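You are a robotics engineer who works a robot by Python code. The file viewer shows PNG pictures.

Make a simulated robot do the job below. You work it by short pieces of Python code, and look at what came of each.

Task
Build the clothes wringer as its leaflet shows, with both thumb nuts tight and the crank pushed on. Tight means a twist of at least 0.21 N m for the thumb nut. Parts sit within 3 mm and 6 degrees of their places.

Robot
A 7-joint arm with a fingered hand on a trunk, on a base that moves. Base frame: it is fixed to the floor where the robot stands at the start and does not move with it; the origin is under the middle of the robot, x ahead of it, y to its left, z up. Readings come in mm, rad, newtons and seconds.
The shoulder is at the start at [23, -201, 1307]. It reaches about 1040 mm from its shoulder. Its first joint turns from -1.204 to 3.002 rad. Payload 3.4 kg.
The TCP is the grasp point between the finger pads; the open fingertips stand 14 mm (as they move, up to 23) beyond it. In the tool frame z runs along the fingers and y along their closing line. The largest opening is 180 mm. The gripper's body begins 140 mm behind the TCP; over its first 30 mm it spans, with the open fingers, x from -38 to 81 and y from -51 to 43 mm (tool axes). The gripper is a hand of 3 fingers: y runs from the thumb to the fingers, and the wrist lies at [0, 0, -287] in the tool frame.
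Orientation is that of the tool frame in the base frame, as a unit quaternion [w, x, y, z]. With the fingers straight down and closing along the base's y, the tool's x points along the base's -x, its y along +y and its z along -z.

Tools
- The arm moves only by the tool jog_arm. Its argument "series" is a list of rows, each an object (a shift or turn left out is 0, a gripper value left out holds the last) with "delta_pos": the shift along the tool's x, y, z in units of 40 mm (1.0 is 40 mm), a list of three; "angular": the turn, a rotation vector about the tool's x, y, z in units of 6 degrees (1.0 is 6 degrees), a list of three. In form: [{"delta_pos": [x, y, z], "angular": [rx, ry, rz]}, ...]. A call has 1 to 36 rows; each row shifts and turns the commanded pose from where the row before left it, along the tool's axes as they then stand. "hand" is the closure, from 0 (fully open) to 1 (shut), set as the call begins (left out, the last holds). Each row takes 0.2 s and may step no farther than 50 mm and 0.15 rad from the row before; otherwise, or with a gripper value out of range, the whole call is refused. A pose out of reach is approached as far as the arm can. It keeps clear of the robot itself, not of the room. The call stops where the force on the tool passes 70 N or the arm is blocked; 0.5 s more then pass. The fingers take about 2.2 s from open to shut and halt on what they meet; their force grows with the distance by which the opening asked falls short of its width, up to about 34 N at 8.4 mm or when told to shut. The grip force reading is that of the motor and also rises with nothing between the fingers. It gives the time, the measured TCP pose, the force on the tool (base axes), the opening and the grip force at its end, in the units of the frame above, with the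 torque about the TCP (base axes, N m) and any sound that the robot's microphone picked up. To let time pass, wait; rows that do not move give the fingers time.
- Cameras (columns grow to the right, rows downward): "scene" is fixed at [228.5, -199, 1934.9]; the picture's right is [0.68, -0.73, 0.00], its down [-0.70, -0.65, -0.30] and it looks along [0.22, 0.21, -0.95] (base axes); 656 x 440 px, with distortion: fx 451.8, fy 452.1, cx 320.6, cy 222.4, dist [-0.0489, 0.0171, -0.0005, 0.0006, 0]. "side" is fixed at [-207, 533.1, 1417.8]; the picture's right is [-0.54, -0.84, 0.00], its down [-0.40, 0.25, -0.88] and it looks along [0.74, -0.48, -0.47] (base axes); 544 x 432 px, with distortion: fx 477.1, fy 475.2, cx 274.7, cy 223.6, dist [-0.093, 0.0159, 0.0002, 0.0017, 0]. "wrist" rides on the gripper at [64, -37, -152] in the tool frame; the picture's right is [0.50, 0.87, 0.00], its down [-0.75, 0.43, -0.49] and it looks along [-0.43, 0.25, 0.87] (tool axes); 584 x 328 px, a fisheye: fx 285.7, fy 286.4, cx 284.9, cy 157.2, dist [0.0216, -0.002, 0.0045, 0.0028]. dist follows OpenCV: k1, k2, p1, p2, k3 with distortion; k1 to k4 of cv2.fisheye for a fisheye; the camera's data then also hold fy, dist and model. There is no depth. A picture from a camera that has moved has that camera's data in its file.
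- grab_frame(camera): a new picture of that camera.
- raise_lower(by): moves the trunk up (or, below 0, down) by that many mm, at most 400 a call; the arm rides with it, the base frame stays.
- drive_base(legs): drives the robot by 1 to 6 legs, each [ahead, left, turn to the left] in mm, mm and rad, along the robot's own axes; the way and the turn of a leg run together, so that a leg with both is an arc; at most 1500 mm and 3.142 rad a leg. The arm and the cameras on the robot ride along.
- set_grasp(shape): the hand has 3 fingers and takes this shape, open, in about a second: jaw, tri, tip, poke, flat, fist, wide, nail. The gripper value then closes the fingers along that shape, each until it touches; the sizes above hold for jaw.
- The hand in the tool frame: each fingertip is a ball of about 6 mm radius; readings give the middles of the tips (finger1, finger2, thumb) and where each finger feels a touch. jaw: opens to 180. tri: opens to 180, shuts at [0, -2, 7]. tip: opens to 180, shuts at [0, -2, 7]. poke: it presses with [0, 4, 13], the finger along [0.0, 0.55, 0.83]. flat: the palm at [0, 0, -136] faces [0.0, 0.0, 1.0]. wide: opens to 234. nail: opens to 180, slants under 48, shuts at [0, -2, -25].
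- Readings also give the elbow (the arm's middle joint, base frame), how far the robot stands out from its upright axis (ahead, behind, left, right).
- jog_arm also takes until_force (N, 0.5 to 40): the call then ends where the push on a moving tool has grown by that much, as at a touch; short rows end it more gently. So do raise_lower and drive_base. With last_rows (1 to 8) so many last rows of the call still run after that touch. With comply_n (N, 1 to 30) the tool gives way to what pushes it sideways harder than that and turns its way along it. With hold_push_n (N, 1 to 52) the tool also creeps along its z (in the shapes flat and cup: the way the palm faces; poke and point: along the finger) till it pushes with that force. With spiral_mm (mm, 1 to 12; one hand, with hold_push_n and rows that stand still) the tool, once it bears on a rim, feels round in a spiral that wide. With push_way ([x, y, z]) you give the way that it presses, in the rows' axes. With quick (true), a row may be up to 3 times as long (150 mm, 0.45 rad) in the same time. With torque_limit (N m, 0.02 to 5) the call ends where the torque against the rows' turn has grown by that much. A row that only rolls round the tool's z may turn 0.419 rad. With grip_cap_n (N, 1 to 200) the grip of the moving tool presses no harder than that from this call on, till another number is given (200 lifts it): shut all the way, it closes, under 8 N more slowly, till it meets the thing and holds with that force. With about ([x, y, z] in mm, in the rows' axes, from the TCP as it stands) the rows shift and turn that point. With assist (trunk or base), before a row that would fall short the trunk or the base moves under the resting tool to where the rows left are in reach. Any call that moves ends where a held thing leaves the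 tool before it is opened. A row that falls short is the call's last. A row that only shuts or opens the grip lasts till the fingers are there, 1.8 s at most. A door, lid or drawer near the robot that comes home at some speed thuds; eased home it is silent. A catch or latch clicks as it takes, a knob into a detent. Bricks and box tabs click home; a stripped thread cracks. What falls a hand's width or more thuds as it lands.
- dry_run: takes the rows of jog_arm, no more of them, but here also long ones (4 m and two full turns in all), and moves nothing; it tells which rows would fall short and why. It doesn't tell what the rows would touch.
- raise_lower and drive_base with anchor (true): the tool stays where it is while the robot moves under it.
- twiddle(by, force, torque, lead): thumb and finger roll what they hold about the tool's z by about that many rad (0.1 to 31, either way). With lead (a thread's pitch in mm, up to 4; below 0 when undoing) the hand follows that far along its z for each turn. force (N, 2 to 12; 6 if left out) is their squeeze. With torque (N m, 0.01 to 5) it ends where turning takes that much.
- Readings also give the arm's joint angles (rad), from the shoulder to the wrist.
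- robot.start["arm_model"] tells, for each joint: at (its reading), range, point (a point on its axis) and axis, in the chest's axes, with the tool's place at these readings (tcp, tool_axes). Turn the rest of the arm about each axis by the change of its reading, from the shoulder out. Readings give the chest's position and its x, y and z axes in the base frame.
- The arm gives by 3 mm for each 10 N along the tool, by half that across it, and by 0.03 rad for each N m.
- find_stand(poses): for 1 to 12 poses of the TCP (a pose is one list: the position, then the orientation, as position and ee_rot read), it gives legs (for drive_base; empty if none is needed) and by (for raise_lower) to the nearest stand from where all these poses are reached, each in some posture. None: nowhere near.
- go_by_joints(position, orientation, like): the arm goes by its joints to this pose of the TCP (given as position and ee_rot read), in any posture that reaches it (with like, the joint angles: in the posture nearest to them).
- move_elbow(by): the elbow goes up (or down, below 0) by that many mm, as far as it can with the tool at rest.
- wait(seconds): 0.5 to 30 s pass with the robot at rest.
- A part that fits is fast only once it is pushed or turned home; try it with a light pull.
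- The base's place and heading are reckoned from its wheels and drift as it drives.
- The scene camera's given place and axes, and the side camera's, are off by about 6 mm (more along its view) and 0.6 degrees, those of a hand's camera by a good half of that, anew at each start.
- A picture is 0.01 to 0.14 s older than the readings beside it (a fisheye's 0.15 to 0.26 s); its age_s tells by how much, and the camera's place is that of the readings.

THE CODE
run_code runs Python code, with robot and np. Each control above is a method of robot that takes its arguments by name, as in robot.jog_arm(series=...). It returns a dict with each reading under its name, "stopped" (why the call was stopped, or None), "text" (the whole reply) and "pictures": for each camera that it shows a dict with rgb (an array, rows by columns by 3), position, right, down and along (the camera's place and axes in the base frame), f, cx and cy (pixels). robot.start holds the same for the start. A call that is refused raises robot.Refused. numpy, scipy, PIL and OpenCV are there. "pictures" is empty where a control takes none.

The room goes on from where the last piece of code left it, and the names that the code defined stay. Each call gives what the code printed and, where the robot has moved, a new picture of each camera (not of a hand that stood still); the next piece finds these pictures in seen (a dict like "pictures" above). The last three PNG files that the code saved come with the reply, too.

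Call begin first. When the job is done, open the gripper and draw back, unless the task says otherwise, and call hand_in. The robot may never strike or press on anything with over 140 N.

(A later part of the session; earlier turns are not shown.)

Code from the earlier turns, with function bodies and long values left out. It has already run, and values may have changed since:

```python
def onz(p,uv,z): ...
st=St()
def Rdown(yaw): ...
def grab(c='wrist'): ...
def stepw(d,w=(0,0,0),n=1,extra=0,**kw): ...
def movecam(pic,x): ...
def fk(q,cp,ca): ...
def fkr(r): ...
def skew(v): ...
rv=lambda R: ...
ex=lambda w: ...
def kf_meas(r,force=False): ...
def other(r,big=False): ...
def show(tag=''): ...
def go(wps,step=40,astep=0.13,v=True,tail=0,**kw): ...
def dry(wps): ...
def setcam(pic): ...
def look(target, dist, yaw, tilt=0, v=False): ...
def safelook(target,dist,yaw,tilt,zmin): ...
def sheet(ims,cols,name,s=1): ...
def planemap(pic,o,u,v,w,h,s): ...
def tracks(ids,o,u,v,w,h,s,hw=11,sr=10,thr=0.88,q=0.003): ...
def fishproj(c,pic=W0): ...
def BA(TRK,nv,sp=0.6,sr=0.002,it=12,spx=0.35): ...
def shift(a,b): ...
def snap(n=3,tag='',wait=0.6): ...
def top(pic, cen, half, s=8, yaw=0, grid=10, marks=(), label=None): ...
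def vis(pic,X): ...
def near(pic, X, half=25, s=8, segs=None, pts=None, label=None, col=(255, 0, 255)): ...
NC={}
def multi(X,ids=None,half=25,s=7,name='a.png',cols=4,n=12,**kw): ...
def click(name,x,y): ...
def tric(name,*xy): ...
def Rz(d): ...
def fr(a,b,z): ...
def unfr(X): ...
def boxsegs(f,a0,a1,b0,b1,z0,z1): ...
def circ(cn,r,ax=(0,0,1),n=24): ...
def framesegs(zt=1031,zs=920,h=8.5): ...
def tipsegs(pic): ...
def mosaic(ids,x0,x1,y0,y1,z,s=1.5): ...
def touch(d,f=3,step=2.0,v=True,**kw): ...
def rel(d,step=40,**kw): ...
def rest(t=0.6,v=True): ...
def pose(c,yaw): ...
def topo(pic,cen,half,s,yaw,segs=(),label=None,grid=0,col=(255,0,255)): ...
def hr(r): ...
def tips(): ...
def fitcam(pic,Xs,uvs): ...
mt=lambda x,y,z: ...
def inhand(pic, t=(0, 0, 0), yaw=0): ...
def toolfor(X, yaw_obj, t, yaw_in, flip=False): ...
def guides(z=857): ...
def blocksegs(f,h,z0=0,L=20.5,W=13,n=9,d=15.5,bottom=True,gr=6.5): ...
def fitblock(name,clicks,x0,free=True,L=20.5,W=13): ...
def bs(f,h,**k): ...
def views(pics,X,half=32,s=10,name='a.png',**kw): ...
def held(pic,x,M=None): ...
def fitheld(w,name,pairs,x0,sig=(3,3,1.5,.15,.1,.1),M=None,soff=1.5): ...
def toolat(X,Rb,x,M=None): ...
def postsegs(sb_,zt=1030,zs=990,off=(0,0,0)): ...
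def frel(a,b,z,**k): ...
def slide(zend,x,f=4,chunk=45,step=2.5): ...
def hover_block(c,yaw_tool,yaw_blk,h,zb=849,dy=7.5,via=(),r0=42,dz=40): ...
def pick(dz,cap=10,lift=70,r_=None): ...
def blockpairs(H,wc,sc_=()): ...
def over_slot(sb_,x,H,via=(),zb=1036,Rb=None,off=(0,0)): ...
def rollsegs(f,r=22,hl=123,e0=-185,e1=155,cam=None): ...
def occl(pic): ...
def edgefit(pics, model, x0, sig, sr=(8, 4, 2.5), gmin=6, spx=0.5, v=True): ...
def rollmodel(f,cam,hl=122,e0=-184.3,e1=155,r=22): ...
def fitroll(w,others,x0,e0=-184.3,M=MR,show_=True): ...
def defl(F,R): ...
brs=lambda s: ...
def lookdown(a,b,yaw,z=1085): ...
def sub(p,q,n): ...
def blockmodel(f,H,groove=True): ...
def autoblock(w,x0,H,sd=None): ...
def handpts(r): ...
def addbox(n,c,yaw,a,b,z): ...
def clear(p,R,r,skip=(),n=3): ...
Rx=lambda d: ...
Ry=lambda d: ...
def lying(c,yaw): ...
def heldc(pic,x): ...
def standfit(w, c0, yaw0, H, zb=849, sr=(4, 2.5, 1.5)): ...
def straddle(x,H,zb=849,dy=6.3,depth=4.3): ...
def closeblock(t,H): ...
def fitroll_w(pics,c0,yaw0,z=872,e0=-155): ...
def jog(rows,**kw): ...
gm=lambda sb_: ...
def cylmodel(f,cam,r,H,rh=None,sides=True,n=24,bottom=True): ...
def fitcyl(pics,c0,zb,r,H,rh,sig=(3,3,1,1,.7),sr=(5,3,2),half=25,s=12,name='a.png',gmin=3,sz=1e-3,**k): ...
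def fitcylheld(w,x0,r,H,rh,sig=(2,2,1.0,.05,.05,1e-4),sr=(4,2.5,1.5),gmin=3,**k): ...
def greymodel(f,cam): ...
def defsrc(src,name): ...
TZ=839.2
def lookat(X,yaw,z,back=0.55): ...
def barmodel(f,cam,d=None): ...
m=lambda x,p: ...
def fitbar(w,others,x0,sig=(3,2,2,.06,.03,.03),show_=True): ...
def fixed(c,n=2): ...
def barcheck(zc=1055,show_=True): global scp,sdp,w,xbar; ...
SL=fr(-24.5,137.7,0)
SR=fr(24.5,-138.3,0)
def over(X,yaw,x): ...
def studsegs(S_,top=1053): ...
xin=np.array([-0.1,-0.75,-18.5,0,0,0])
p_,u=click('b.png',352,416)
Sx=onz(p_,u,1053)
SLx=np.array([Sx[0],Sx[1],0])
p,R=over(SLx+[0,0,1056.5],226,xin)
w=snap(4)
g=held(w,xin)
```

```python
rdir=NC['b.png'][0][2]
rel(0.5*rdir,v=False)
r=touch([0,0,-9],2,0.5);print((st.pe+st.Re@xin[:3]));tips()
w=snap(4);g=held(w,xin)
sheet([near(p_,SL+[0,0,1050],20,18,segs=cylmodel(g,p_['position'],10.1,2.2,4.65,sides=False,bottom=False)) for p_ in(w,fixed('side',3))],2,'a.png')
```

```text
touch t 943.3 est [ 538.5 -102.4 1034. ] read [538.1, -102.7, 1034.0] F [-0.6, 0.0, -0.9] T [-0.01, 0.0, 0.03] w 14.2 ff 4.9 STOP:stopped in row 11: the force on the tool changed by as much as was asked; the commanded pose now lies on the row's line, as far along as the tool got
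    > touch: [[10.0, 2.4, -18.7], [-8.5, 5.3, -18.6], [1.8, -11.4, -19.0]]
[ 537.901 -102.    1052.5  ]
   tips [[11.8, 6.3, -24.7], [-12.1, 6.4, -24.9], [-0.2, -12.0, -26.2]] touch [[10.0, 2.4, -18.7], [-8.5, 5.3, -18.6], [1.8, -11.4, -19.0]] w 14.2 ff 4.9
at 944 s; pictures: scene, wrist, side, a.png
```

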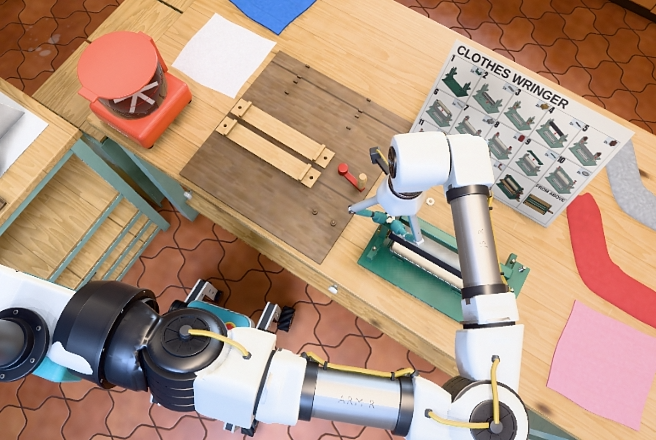

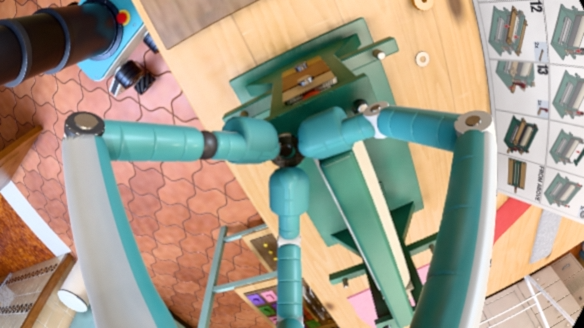

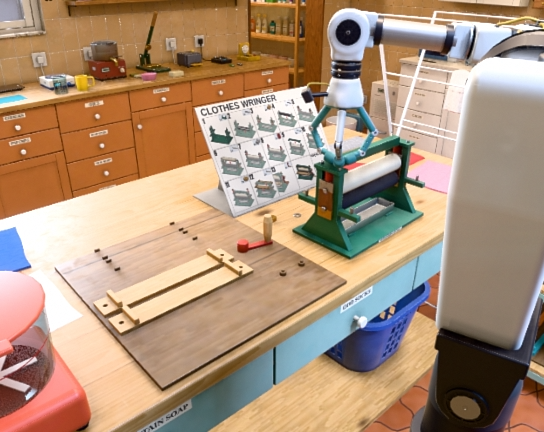

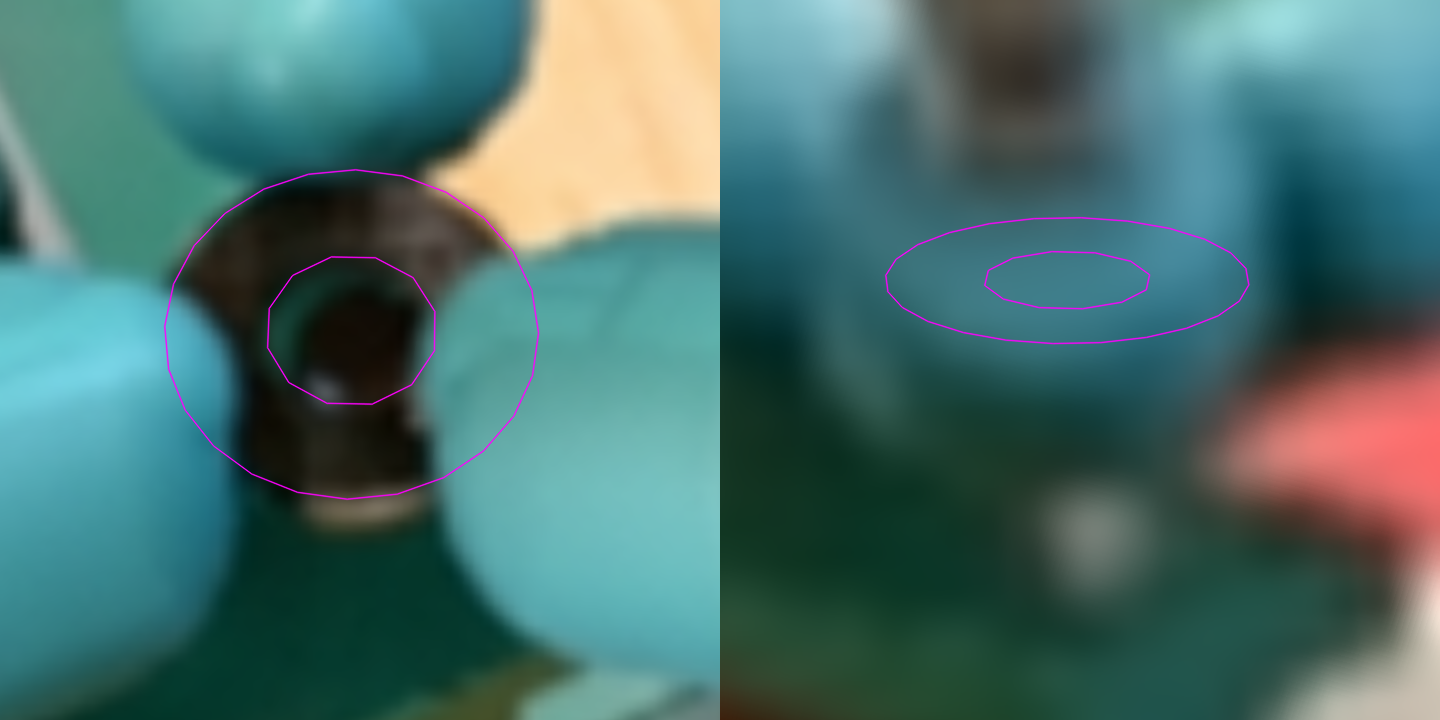

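```python
updir=np.cross([0,0,1.],rdir)
rel(0.55*rdir+0.2*updir,v=False)
r=touch([0,0,-7],2.8,0.5);print((st.pe+st.Re@xin[:3]));tips()
w=snap(4);g=held(w,xin)
sheet([near(p_,SL+[0,0,1047],20,18,segs=cylmodel(g,p_['position'],10.1,2.2,4.65,sides=False,bottom=False)) for p_ in(w,fixed('side',3))],2,'a.png')
```

```text
touch t 947.7 est [ 537.6 -102.7 1027.3] read [537.7, -101.9, 1028.3] F [0.2, -0.9, -0.4] T [0.01, -0.01, -0.01] w 14.2 ff 3.4 
    > touch: [[9.3, 1.3, -18.5], [-9.2, 4.1, -19.8], [1.9, -11.1, -18.9]]
[ 537.001 -102.235 1045.845]
   tips [[11.6, 7.2, -25.8], [-12.2, 6.6, -23.9], [-0.2, -12.0, -26.2]] touch [[9.3, 1.3, -18.5], [-9.2, 4.1, -19.8], [1.9, -11.1, -18.9]] w 14.2 ff 3.4
at 948 s; pictures: scene, wrist, side, a.png
```

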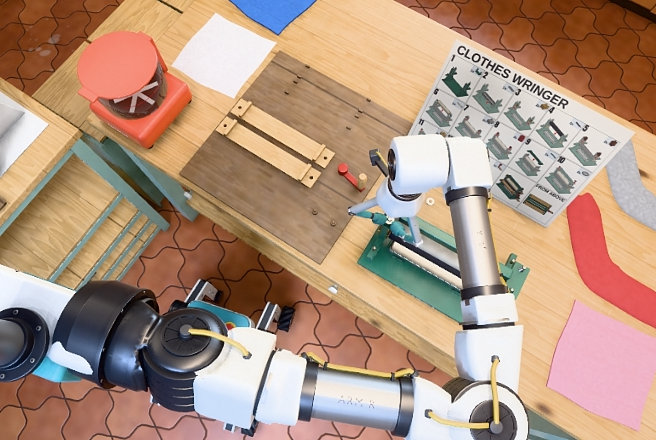

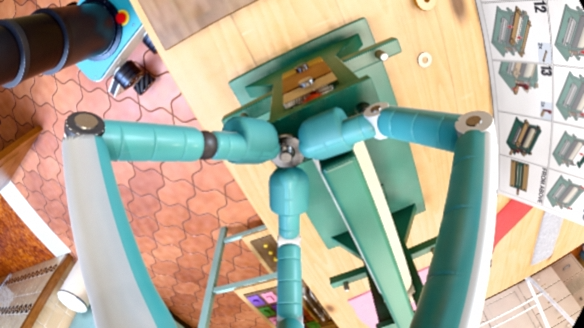

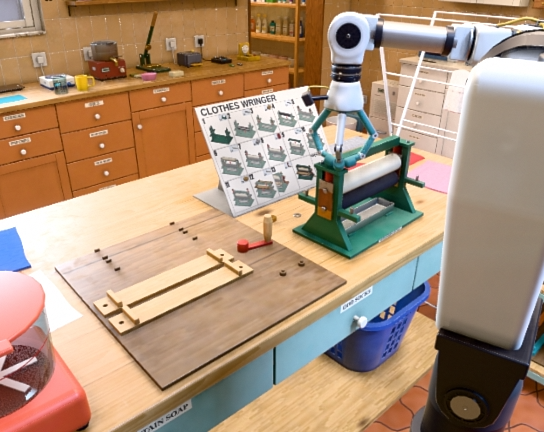

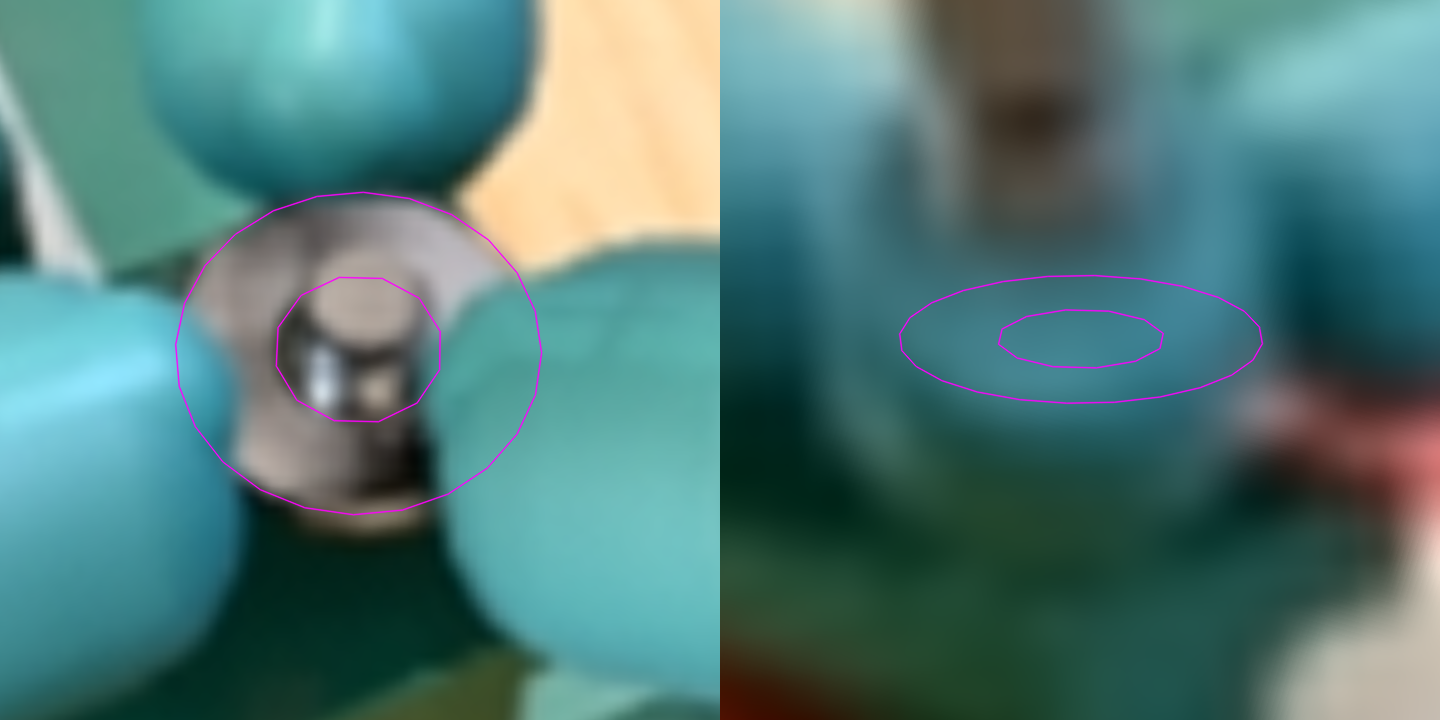

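```python
r=touch([0,0,-10],2.8,0.6);print((st.pe+st.Re@xin[:3]));tips()
rel([0,0,0.8],v=False)
jog([{}],hand=0.86);show();tips()
rel([0,0,25],step=6,until_force=4);w=snap(4)
SLx=np.array([537.3,-102.4,0])
sheet([near(p_,SL+[0,0,1042],20,18,segs=cylmodel(pose(SLx+[0,0,1037.3],0),p_['position'],10.1,2.2,None,sides=False,bottom=False)) for p_ in(w,fixed('side',4))],2,'a.png')
```

```text
touch t 952.4 est [ 538.1 -103.  1018.2] read [538.3, -103.0, 1018.2] F [-2.3, 0.1, 0.8] T [0.02, -0.02, 0.02] w 14.8 ff 4.7 STOP:stopped in row 17: the force on the tool changed by as much as was asked; the commanded pose now lies on the row's line, as far along as the tool got
    > touch: [[9.9, 1.3, -18.6], [-8.8, 5.3, -20.4], [2.9, -10.2, -18.6]]
[ 537.538 -102.553 1036.7  ]
   tips [[12.4, 5.8, -25.1], [-11.6, 7.6, -25.2], [-0.2, -12.0, -26.2]] touch [[9.9, 1.3, -18.6], [-8.8, 5.3, -20.4], [2.9, -10.2, -18.6]] w 14.8 ff 4.7
 t 953.7 est [ 538.2 -103.  1019.3] read [538.4, -103.1, 1019.5] F [0.8, -0.8, -0.3] T [-0.01, -0.02, -0.02] w 24.8 ff 0.1 
   tips [[16.0, 9.4, -25.1], [-15.9, 9.1, -25.5], [-0.7, -17.7, -24.9]] touch None w 24.8 ff 0.1
 t 955.3 est [ 538.1 -103.2 1044.7] read [537.7, -103.8, 1045.4] F [0.2, 0.3, 0.0] T [-0.01, 0.02, 0.03] w 25.0 ff 0.1
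at 956 s; pictures: scene, wrist, side, a.png
```

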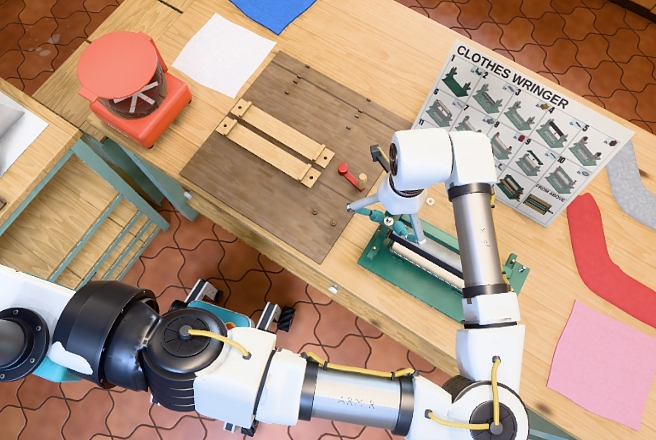

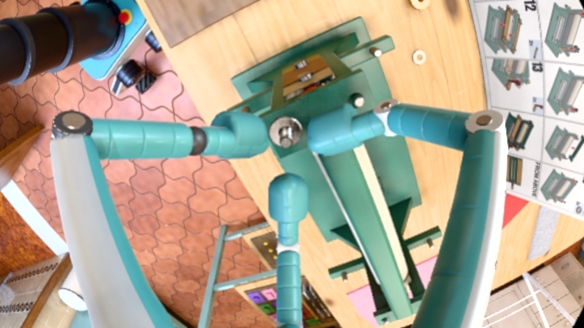

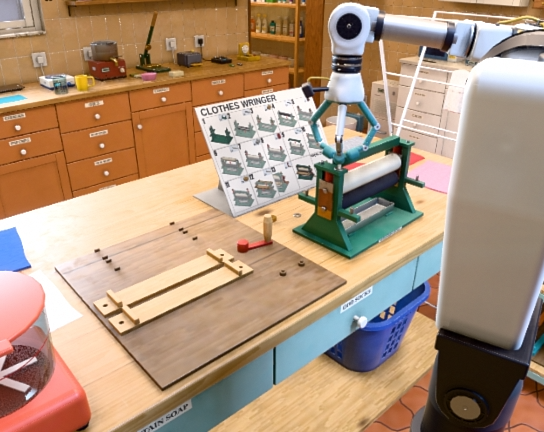

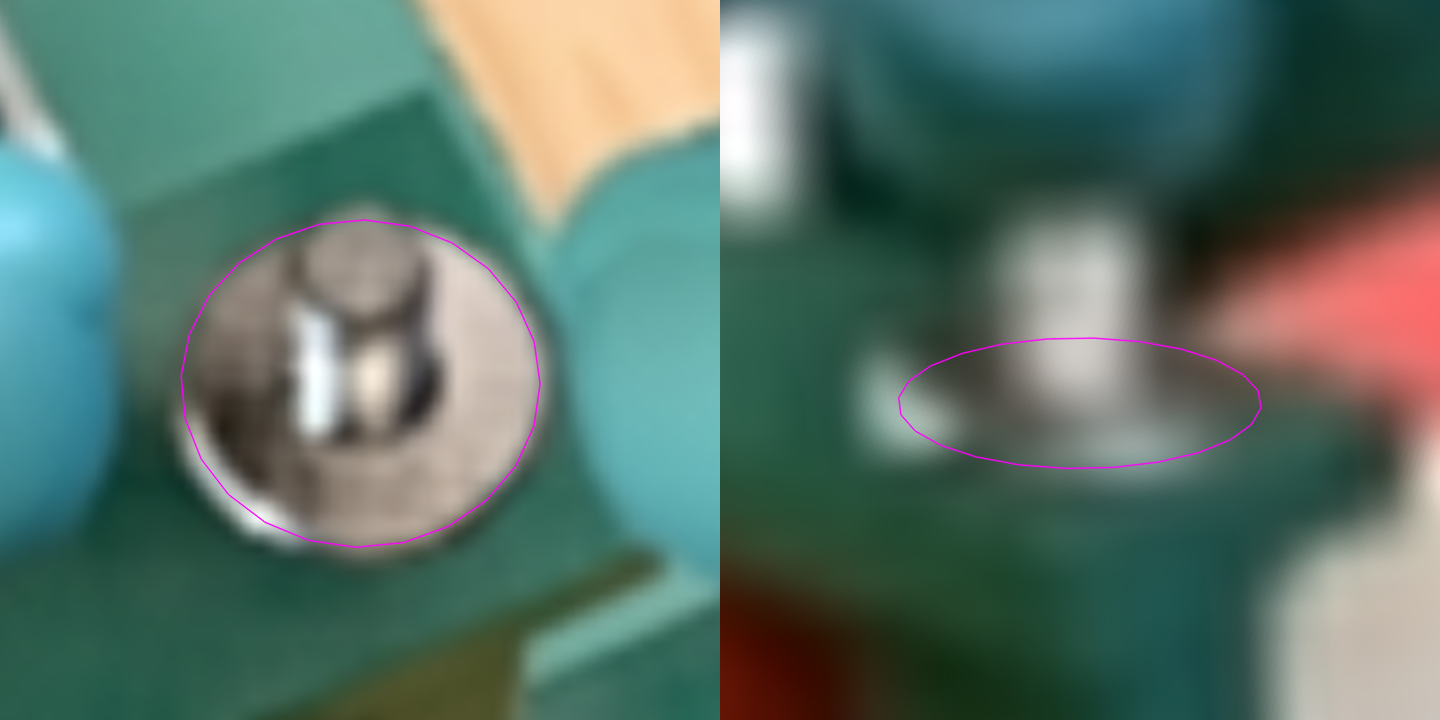

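```python
_hp=handpts
def handpts_nail(r):
    J=[(r,-25,8),(r+37,-45,8),(88,-90,10),(36,-140,9)];o=[]
    for an in(30,150,270):
        u=np.array([np.cos(np.radians(an)),np.sin(np.radians(an)),0])
        for A,B in zip(J[:-1],J[1:]):
            for t in np.linspace(0,1,10):
                q=np.array(A)*(1-t)+np.array(B)*t;o.append(np.r_[u*q[0]+[0,0,q[1]],q[2]])
    return np.vstack([o,_hp(r)[90:]])
handpts=handpts_nail
W2=np.array([718,-124,TZ]);R=Rdown(166)
print(min([clear(W2+[0,0,z],R,21,skip=('table',),n=1)[0]+(z,) for z in range(-18,250,8)]))
wps=[(st.pe+[0,0,50],None),(W2+[0,0,255],R),(W2+[0,0,35],R)]
t=dry(wps+[(W2-[0,0,19],R)]).split('\n')[0];print(t)
if 'every' in t:
    go(wps,step=30,hand=0.83);w1=snap(4)
    xwz=fitcyl([w1],W2,TZ,10.1,2.2,4.65,sig=(3,3,.3,.3,.3),sides=False,bottom=False,half=20,s=16,name='a.png')
    views([w1],[726,-46,TZ+8],half=24,s=14,name='b.png');views([w1],[721,-218,TZ+8],half=24,s=14,name='c.png')
```

```text
(7.0, 'plate', 38, -18)
every row is in reach
 t 960.3 est [ 718.8 -123.   876.3] read [719.2, -122.5, 877.5] F [0.1, -0.8, 0.4] T [0.02, -0.02, 0.0] w 30.5 ff 0.1 
n [36] med px 0.22
cyl x y r H rh dz [ 717.44 -125.69   10.2     2.21    4.54    0.  ]
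at 961 s; pictures: scene, wrist, side, a.png, b.png, c.png
```

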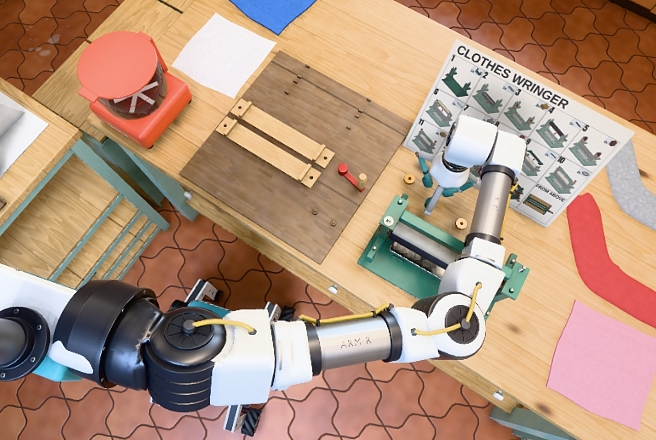

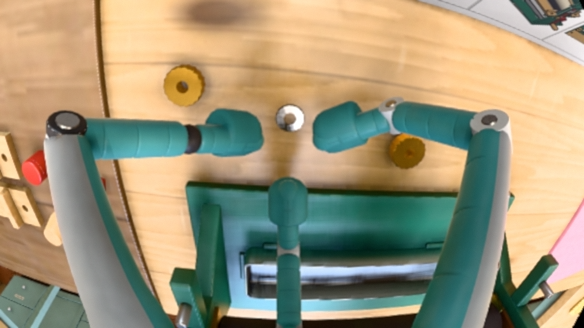

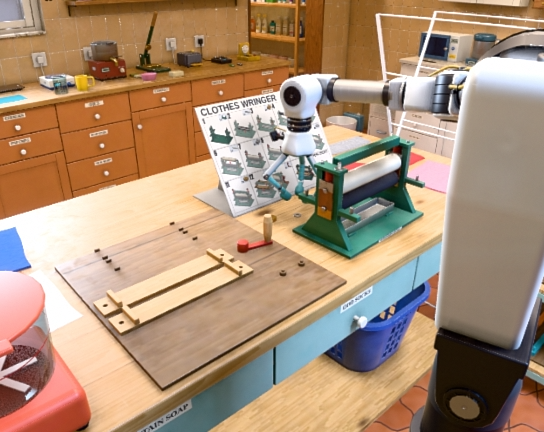

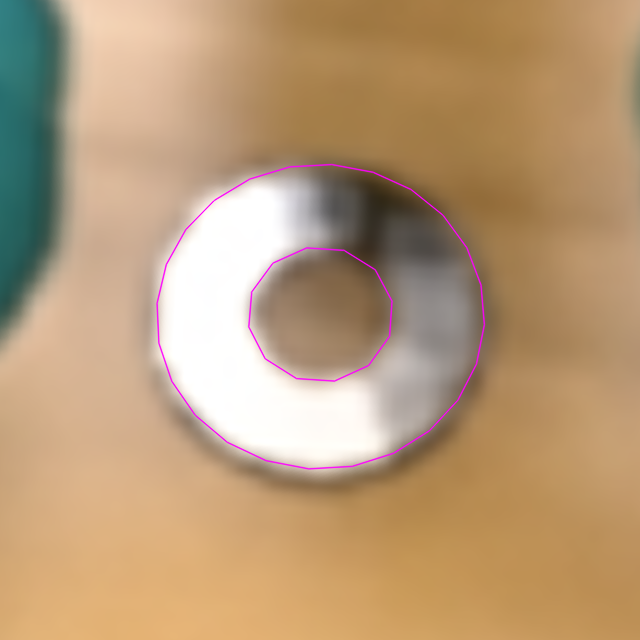

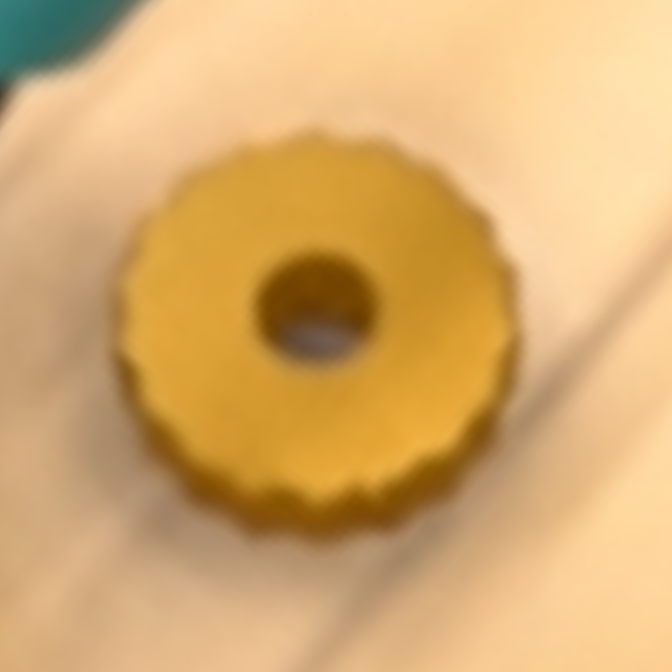

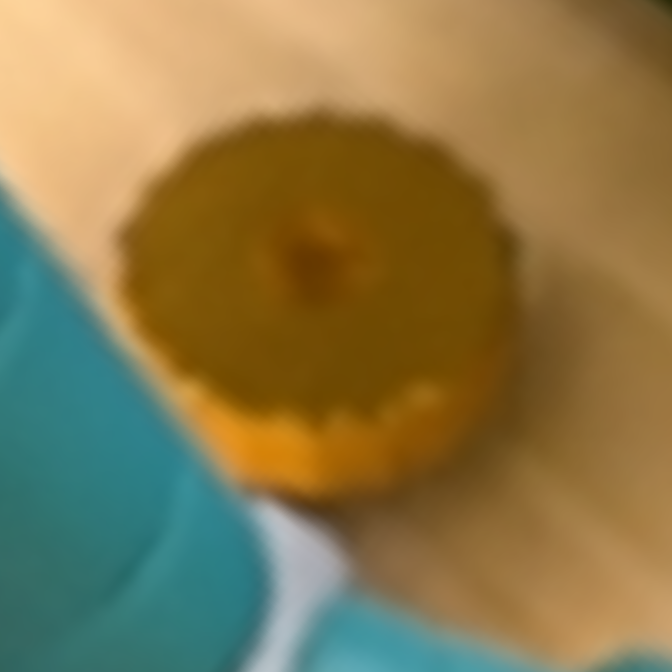

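```python
W2=np.array([xwz[0],xwz[1],TZ])
go([(W2+[0,0,2],R)],step=8,until_force=3,v=False)
go([(W2+[0,0,-13],R)],step=3,until_force=3);w2=snap(3)
xwz=fitcyl([w2],W2,TZ,10.1,2.2,4.65,sig=(3,3,.3,.3,.3),sides=False,bottom=False,half=24,s=14)
tt=st.Re.T@(np.array([xwz[0],xwz[1],TZ])-st.pe);print(tt);tips()
```

```text
t 964.4 est [ 717.4 -125.8  825.7] read [717.5, -126.0, 824.4] F [-0.5, 0.0, 0.4] T [-0.01, -0.02, 0.05] w 30.5 ff 0.0 
n [33] med px 0.16
cyl x y r H rh dz [ 716.33 -124.04   10.11    2.21    4.83    0.  ]
[ -1.491  -1.423 -13.522]
   tips [[18.8, 10.9, -23.4], [-18.9, 10.7, -24.9], [-0.1, -22.5, -25.1]] touch None w 30.5 ff 0.0
at 965 s; pictures: scene, wrist, side, a.png
```

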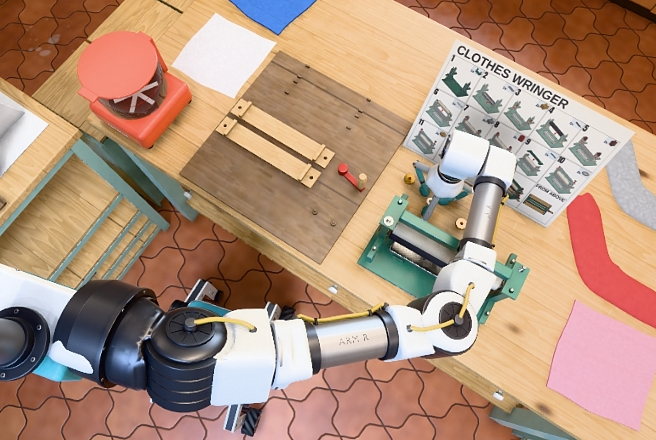

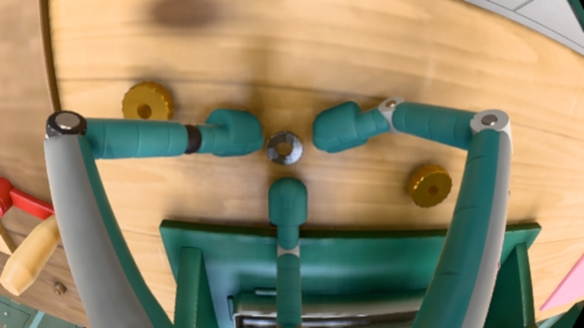

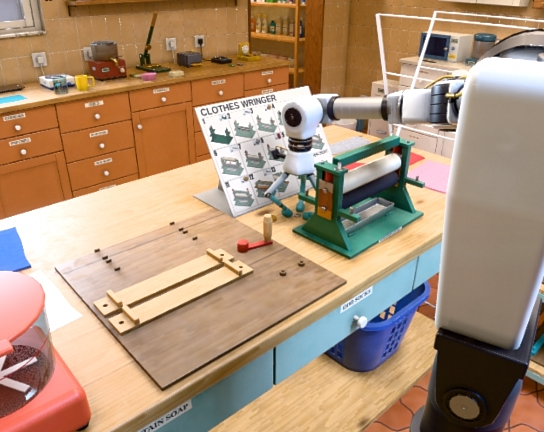

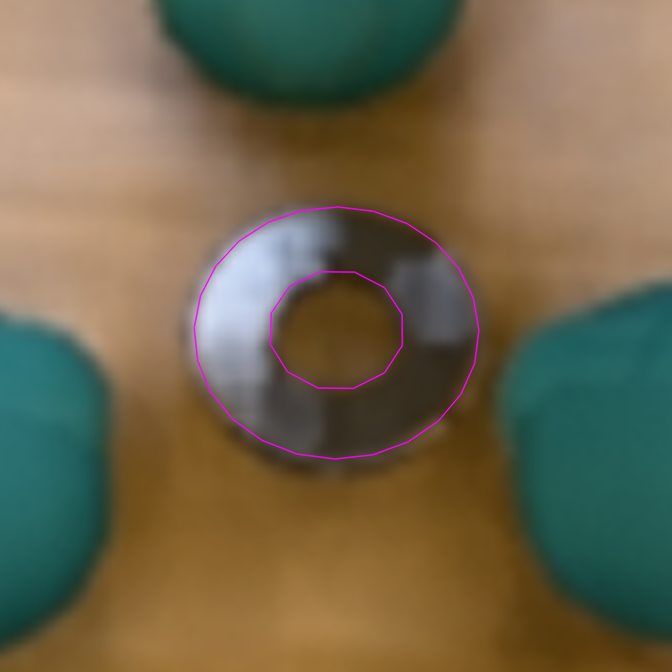

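```python
rel(st.Re@[tt[0],tt[1],0],v=False)
r=touch([0,0,-8],2.5,0.6);tips()
jog([{}]*4,hold_push_n=3);show();tips()
jog([{}]*10,hand=1,grip_cap_n=5,hold_push_n=3);show();tips()
rest(0.5,v=False);tips()
rel([0,0,24],step=8);tips()
w=snap(4)
xin=fitcylheld(w,[0,0,-18.5,0,0,0],10.1,2.2,4.65,sides=False,bottom=False,sig=(2,2,.5,.05,.05,1e-4));g=held(w,xin)
sheet([near(p,g(0,0,0),25,12,segs=cylmodel(g,p['position'],10.1,2.2,4.65,sides=False,bottom=False)) for p in(w,fixed('side',3))],2,'a.png')
```

```text
touch t 968.0 est [ 716.4 -125.   823.4] read [716.6, -125.8, 823.4] F [0.3, 0.1, -0.3] T [-0.04, 0.03, 0.03] w 30.7 ff 0.1 STOP:stopped in row 8: the force on the tool changed by as much as was asked; the commanded pose now lies on the row's line, as far along as the tool got
    > touch: [-, [-49.1, 27.9, -30.2], -]
   tips [[18.8, 10.9, -23.4], [-19.4, 9.8, -24.5], [0.1, -21.5, -24.9]] touch [None, [-49.1, 27.9, -30.2], None] w 30.7 ff 0.1
 t 969.4 est [ 716.6 -124.9  821.5] read [716.6, -124.9, 821.5] F [0.6, -0.2, 2.2] T [-0.02, 0.17, 0.0] w 31.1 ff 0.0 
    > touch: [-, [-49.1, 28.1, -30.0], -]
   tips [[18.8, 10.9, -23.4], [-18.8, 11.5, -25.0], [0.1, -21.5, -24.9]] touch [None, [-49.1, 28.1, -30.0], None] w 31.1 ff 0.0
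 t 972.4 est [ 716.7 -124.6  823.2] read [716.8, -124.7, 823.7] F [0.5, -0.9, 3.2] T [-0.06, 0.2, 0.01] w 12.7 ff 5.5 
    > touch: [[4.2, 7.1, -19.6], [-10.6, 7.6, -18.9], [-1.3, -10.4, -17.8]]
   tips [[9.8, 5.0, -23.8], [-15.3, 7.5, -24.2], [0.1, -11.9, -24.8]] touch [[4.2, 7.1, -19.6], [-10.6, 7.6, -18.9], [-1.3, -10.4, -17.8]] w 12.7 ff 5.5
   tips [[9.8, 5.0, -23.8], [-15.3, 7.5, -24.2], [0.1, -11.9, -24.8]] touch [[4.3, 7.6, -18.7], [-10.4, 6.9, -19.1], [-1.7, -9.3, -18.0]] w 12.7 ff 4.6
 t 974.0 est [ 716.5 -124.2  847.2] read [716.3, -123.7, 847.2] F [0.0, -0.2, 0.2] T [-0.03, 0.02, 0.02] w 12.7 ff 4.7 
    > touch: [[3.9, 7.4, -19.1], [-10.9, 7.1, -19.0], [-2.5, -9.8, -17.8]]
   tips [[9.8, 5.0, -23.8], [-15.3, 7.5, -24.2], [0.1, -11.9, -24.8]] touch [[3.9, 7.4, -19.1], [-10.9, 7.1, -19.0], [-2.5, -9.8, -17.8]] w 12.7 ff 4.7
n [5] med px 0.38
t [  0.05   0.04 -18.52] deg [-0.8 -0.4  0. ]
at 975 s; pictures: scene, wrist, side, a.png
```

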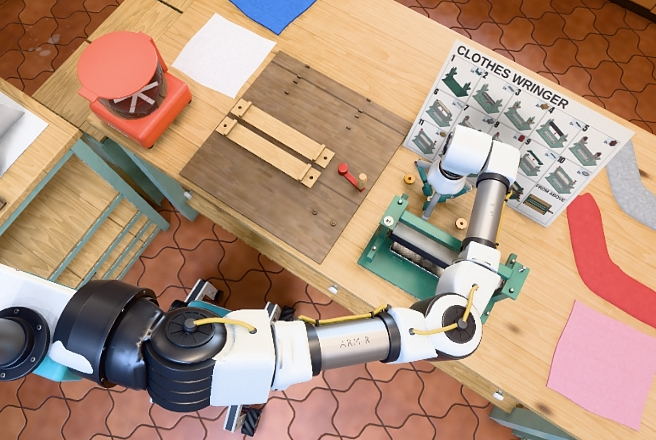

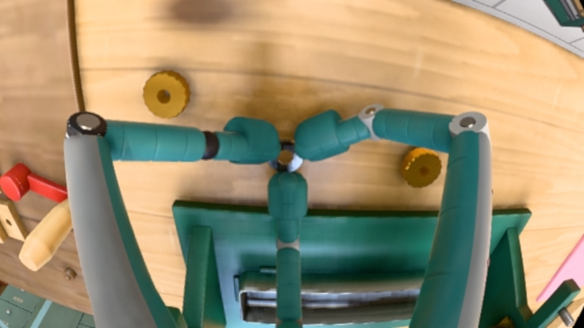

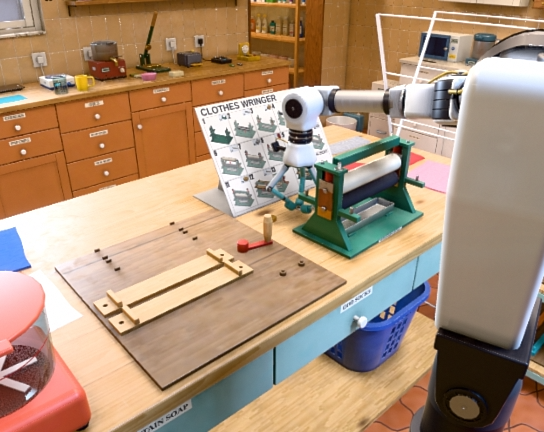

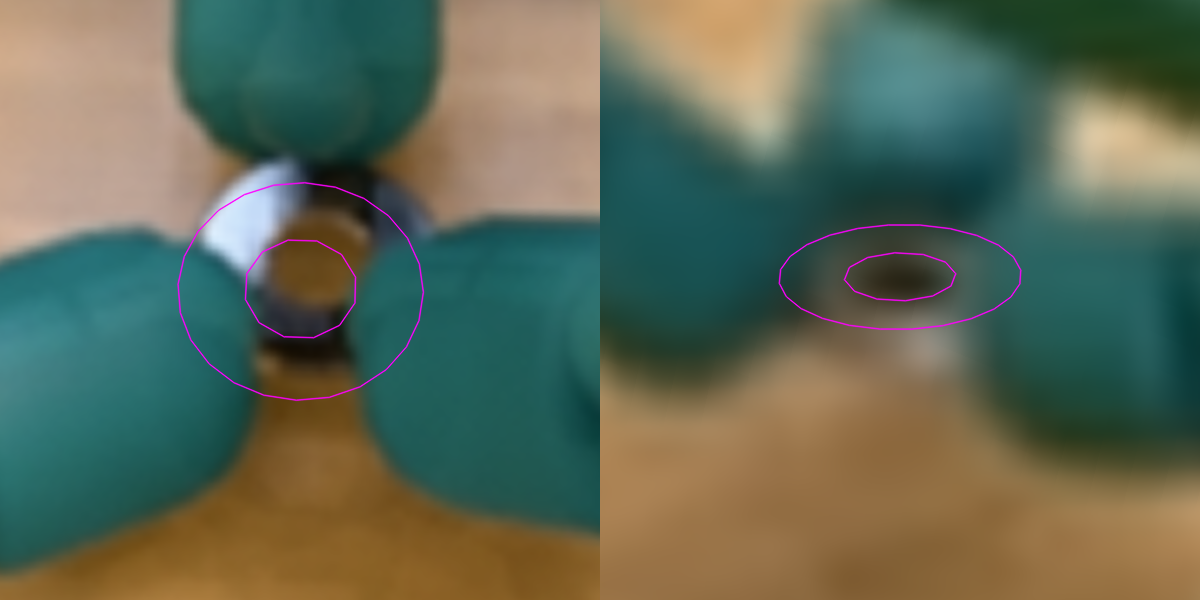

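```python
xin=fitcylheld(w,[-3.2,0.3,-18.2,0,0,0],10.1,2.2,4.65,sides=False,bottom=False,sig=(1,1,.3,.02,.02,1e-4),sr=(2,1.5))
views([w],g(0,0,0),half=25,s=12,name='b.png');p_,u=click('b.png',319,257)
Xh=onz(p_,u,(w['pe']+w['Re']@[0,0,-20.4])[2]);print(w['Re'].T@(Xh-w['pe']))
xin[3:]=0
p,R=over(SR+[0,0,1085],166,xin)
go([(st.pe+[5,0,230],None),(p+[0,0,10],R),(p,R)],step=25,astep=0.08);tips()
w=snap(4);g=held(w,xin)
views([w],SR+[0,0,1062],half=30,s=14,segs=cylmodel(g,w['position'],10.1,2.2,4.65,sides=False,bottom=False)+studsegs(SR))
```

```text
n [11] med px 0.04
t [ -3.38   0.17 -18.2 ] deg [ 0.1 -0.   0. ]
[ -3.386   0.249 -20.396]
 t 979.6 est [ 646.9 -362.7 1067.5] read [647.3, -362.8, 1067.8] F [-0.3, 0.1, 0.4] T [0.01, -0.07, -0.01] w 12.8 ff 3.4 
    > touch: [[3.5, 6.5, -19.9], [-11.2, 6.7, -18.7], [-2.1, -9.7, -18.7]]
   tips [[10.1, 5.8, -23.9], [-13.8, 9.1, -24.8], [0.3, -11.6, -24.9]] touch [[3.5, 6.5, -19.9], [-11.2, 6.7, -18.7], [-2.1, -9.7, -18.7]] w 12.8 ff 3.4
at 980 s; pictures: scene, wrist, side, b.png, a.png
```

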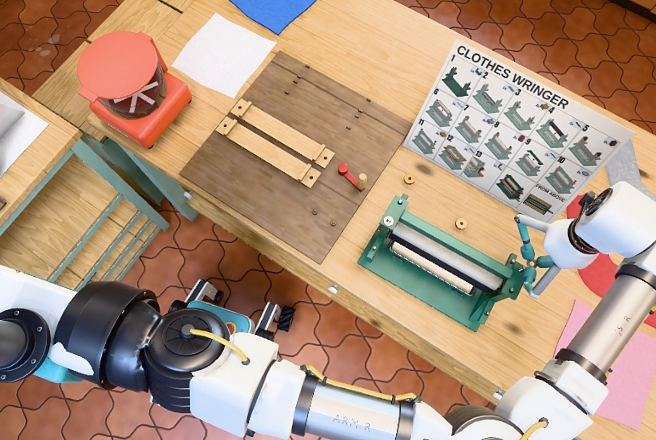

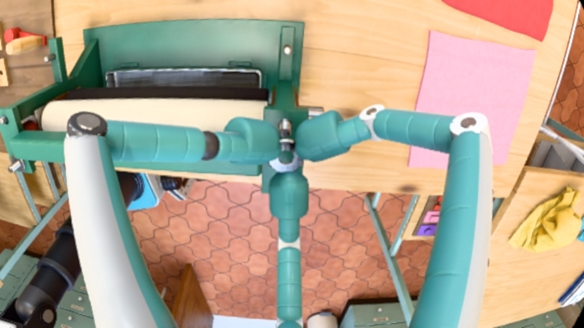

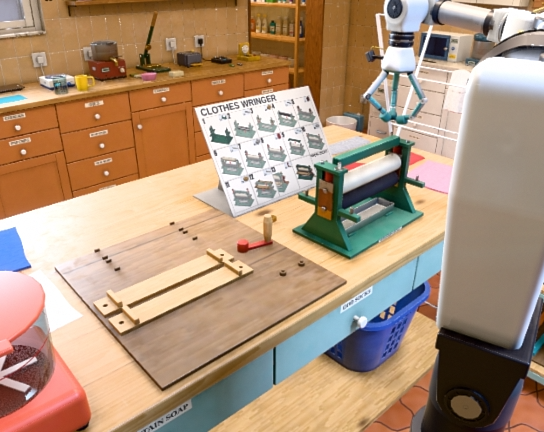

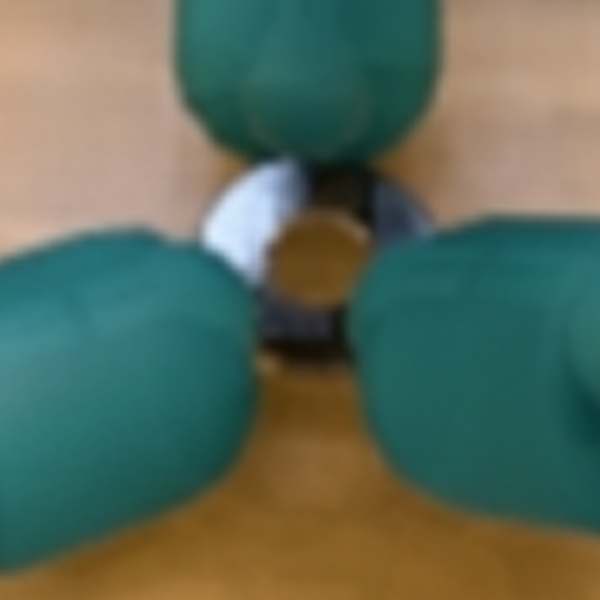

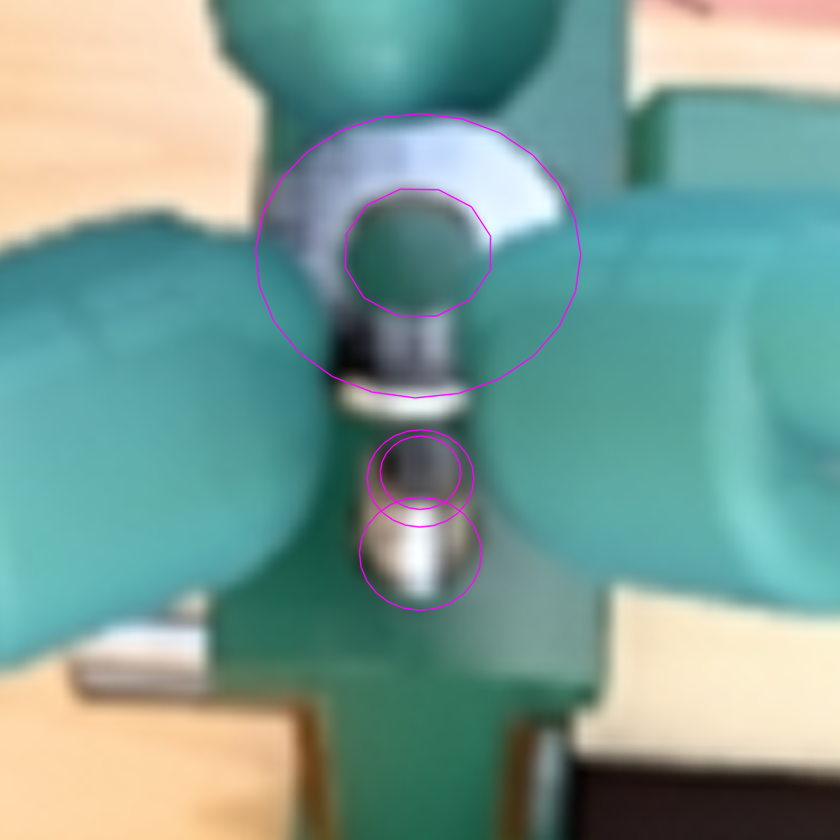

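```python
rdir=NC['a.png'][0][2];updir=np.cross([0,0,1.],rdir)
cur=st.pe+st.Re@xin[:3];d=SR+[0,0,1056]-cur+0.2*rdir+0.5*updir
rel(d,step=5,until_force=2.8)
w=snap(4);g=held(w,xin)
views([w],g(0,0,0),half=18,s=22,segs=cylmodel(g,w['position'],10.1,2.2,4.65,sides=False,bottom=False)+[circ(np.r_[g(0,0,0)[:2],1053],3)])
```

```text
t 981.9 est [ 645.8 -362.9 1038.4] read [646.1, -363.2, 1039.2] F [-0.5, 0.6, -0.4] T [-0.01, -0.02, -0.01] w 12.8 ff 3.6 
    > touch: [[3.2, 7.6, -18.7], [-10.5, 7.5, -19.3], [-1.7, -9.8, -18.9]]
at 983 s; pictures: scene, wrist, side, a.png
```

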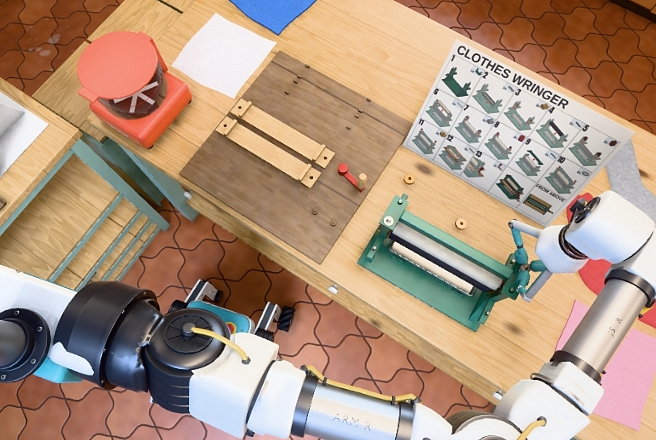

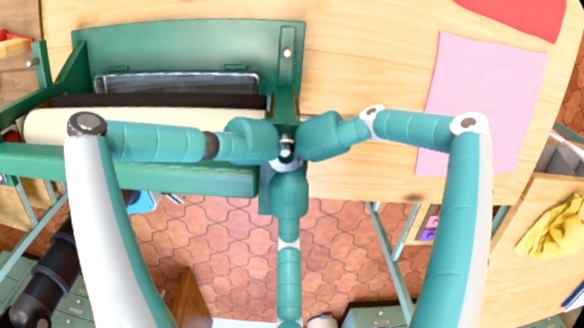

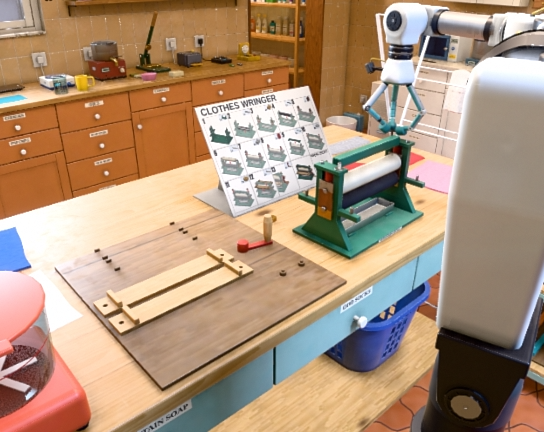

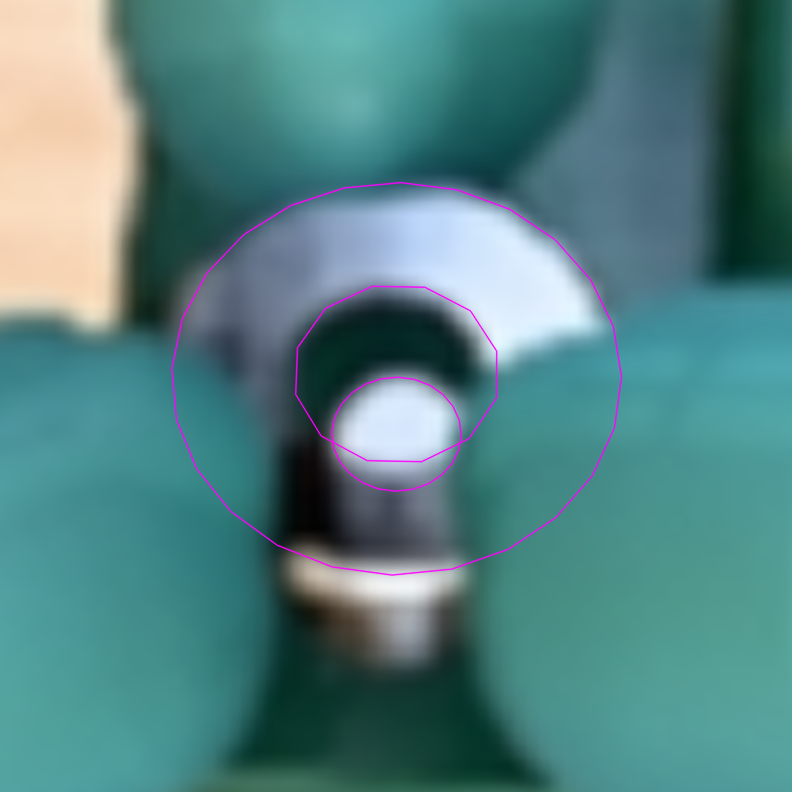

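```python
rel(0.4*rdir+0.3*updir,v=False)
r=touch([0,0,-11],2.8,0.5);print((st.pe+st.Re@xin[:3]));tips()
w=snap(4);g=held(w,xin)
views([w],g(0,0,0),half=18,s=22)
```

```text
touch t 985.8 est [ 644.5 -362.6 1035.5] read [644.0, -362.8, 1035.5] F [-0.3, 0.1, -0.6] T [0.01, -0.01, 0.03] w 12.9 ff 4.7 STOP:stopped in row 10: the force on the tool changed by as much as was asked; the commanded pose now lies on the row's line, as far along as the tool got
    > touch: [[3.3, 5.5, -19.1], [-10.5, 5.9, -19.4], [-2.4, -11.1, -17.6]]
[ 641.145 -361.895 1053.698]
   tips [[8.1, 5.0, -24.7], [-14.1, 7.5, -25.3], [0.1, -12.4, -24.9]] touch [[3.3, 5.5, -19.1], [-10.5, 5.9, -19.4], [-2.4, -11.1, -17.6]] w 12.9 ff 4.7
at 986 s; pictures: scene, wrist, side, a.png
```

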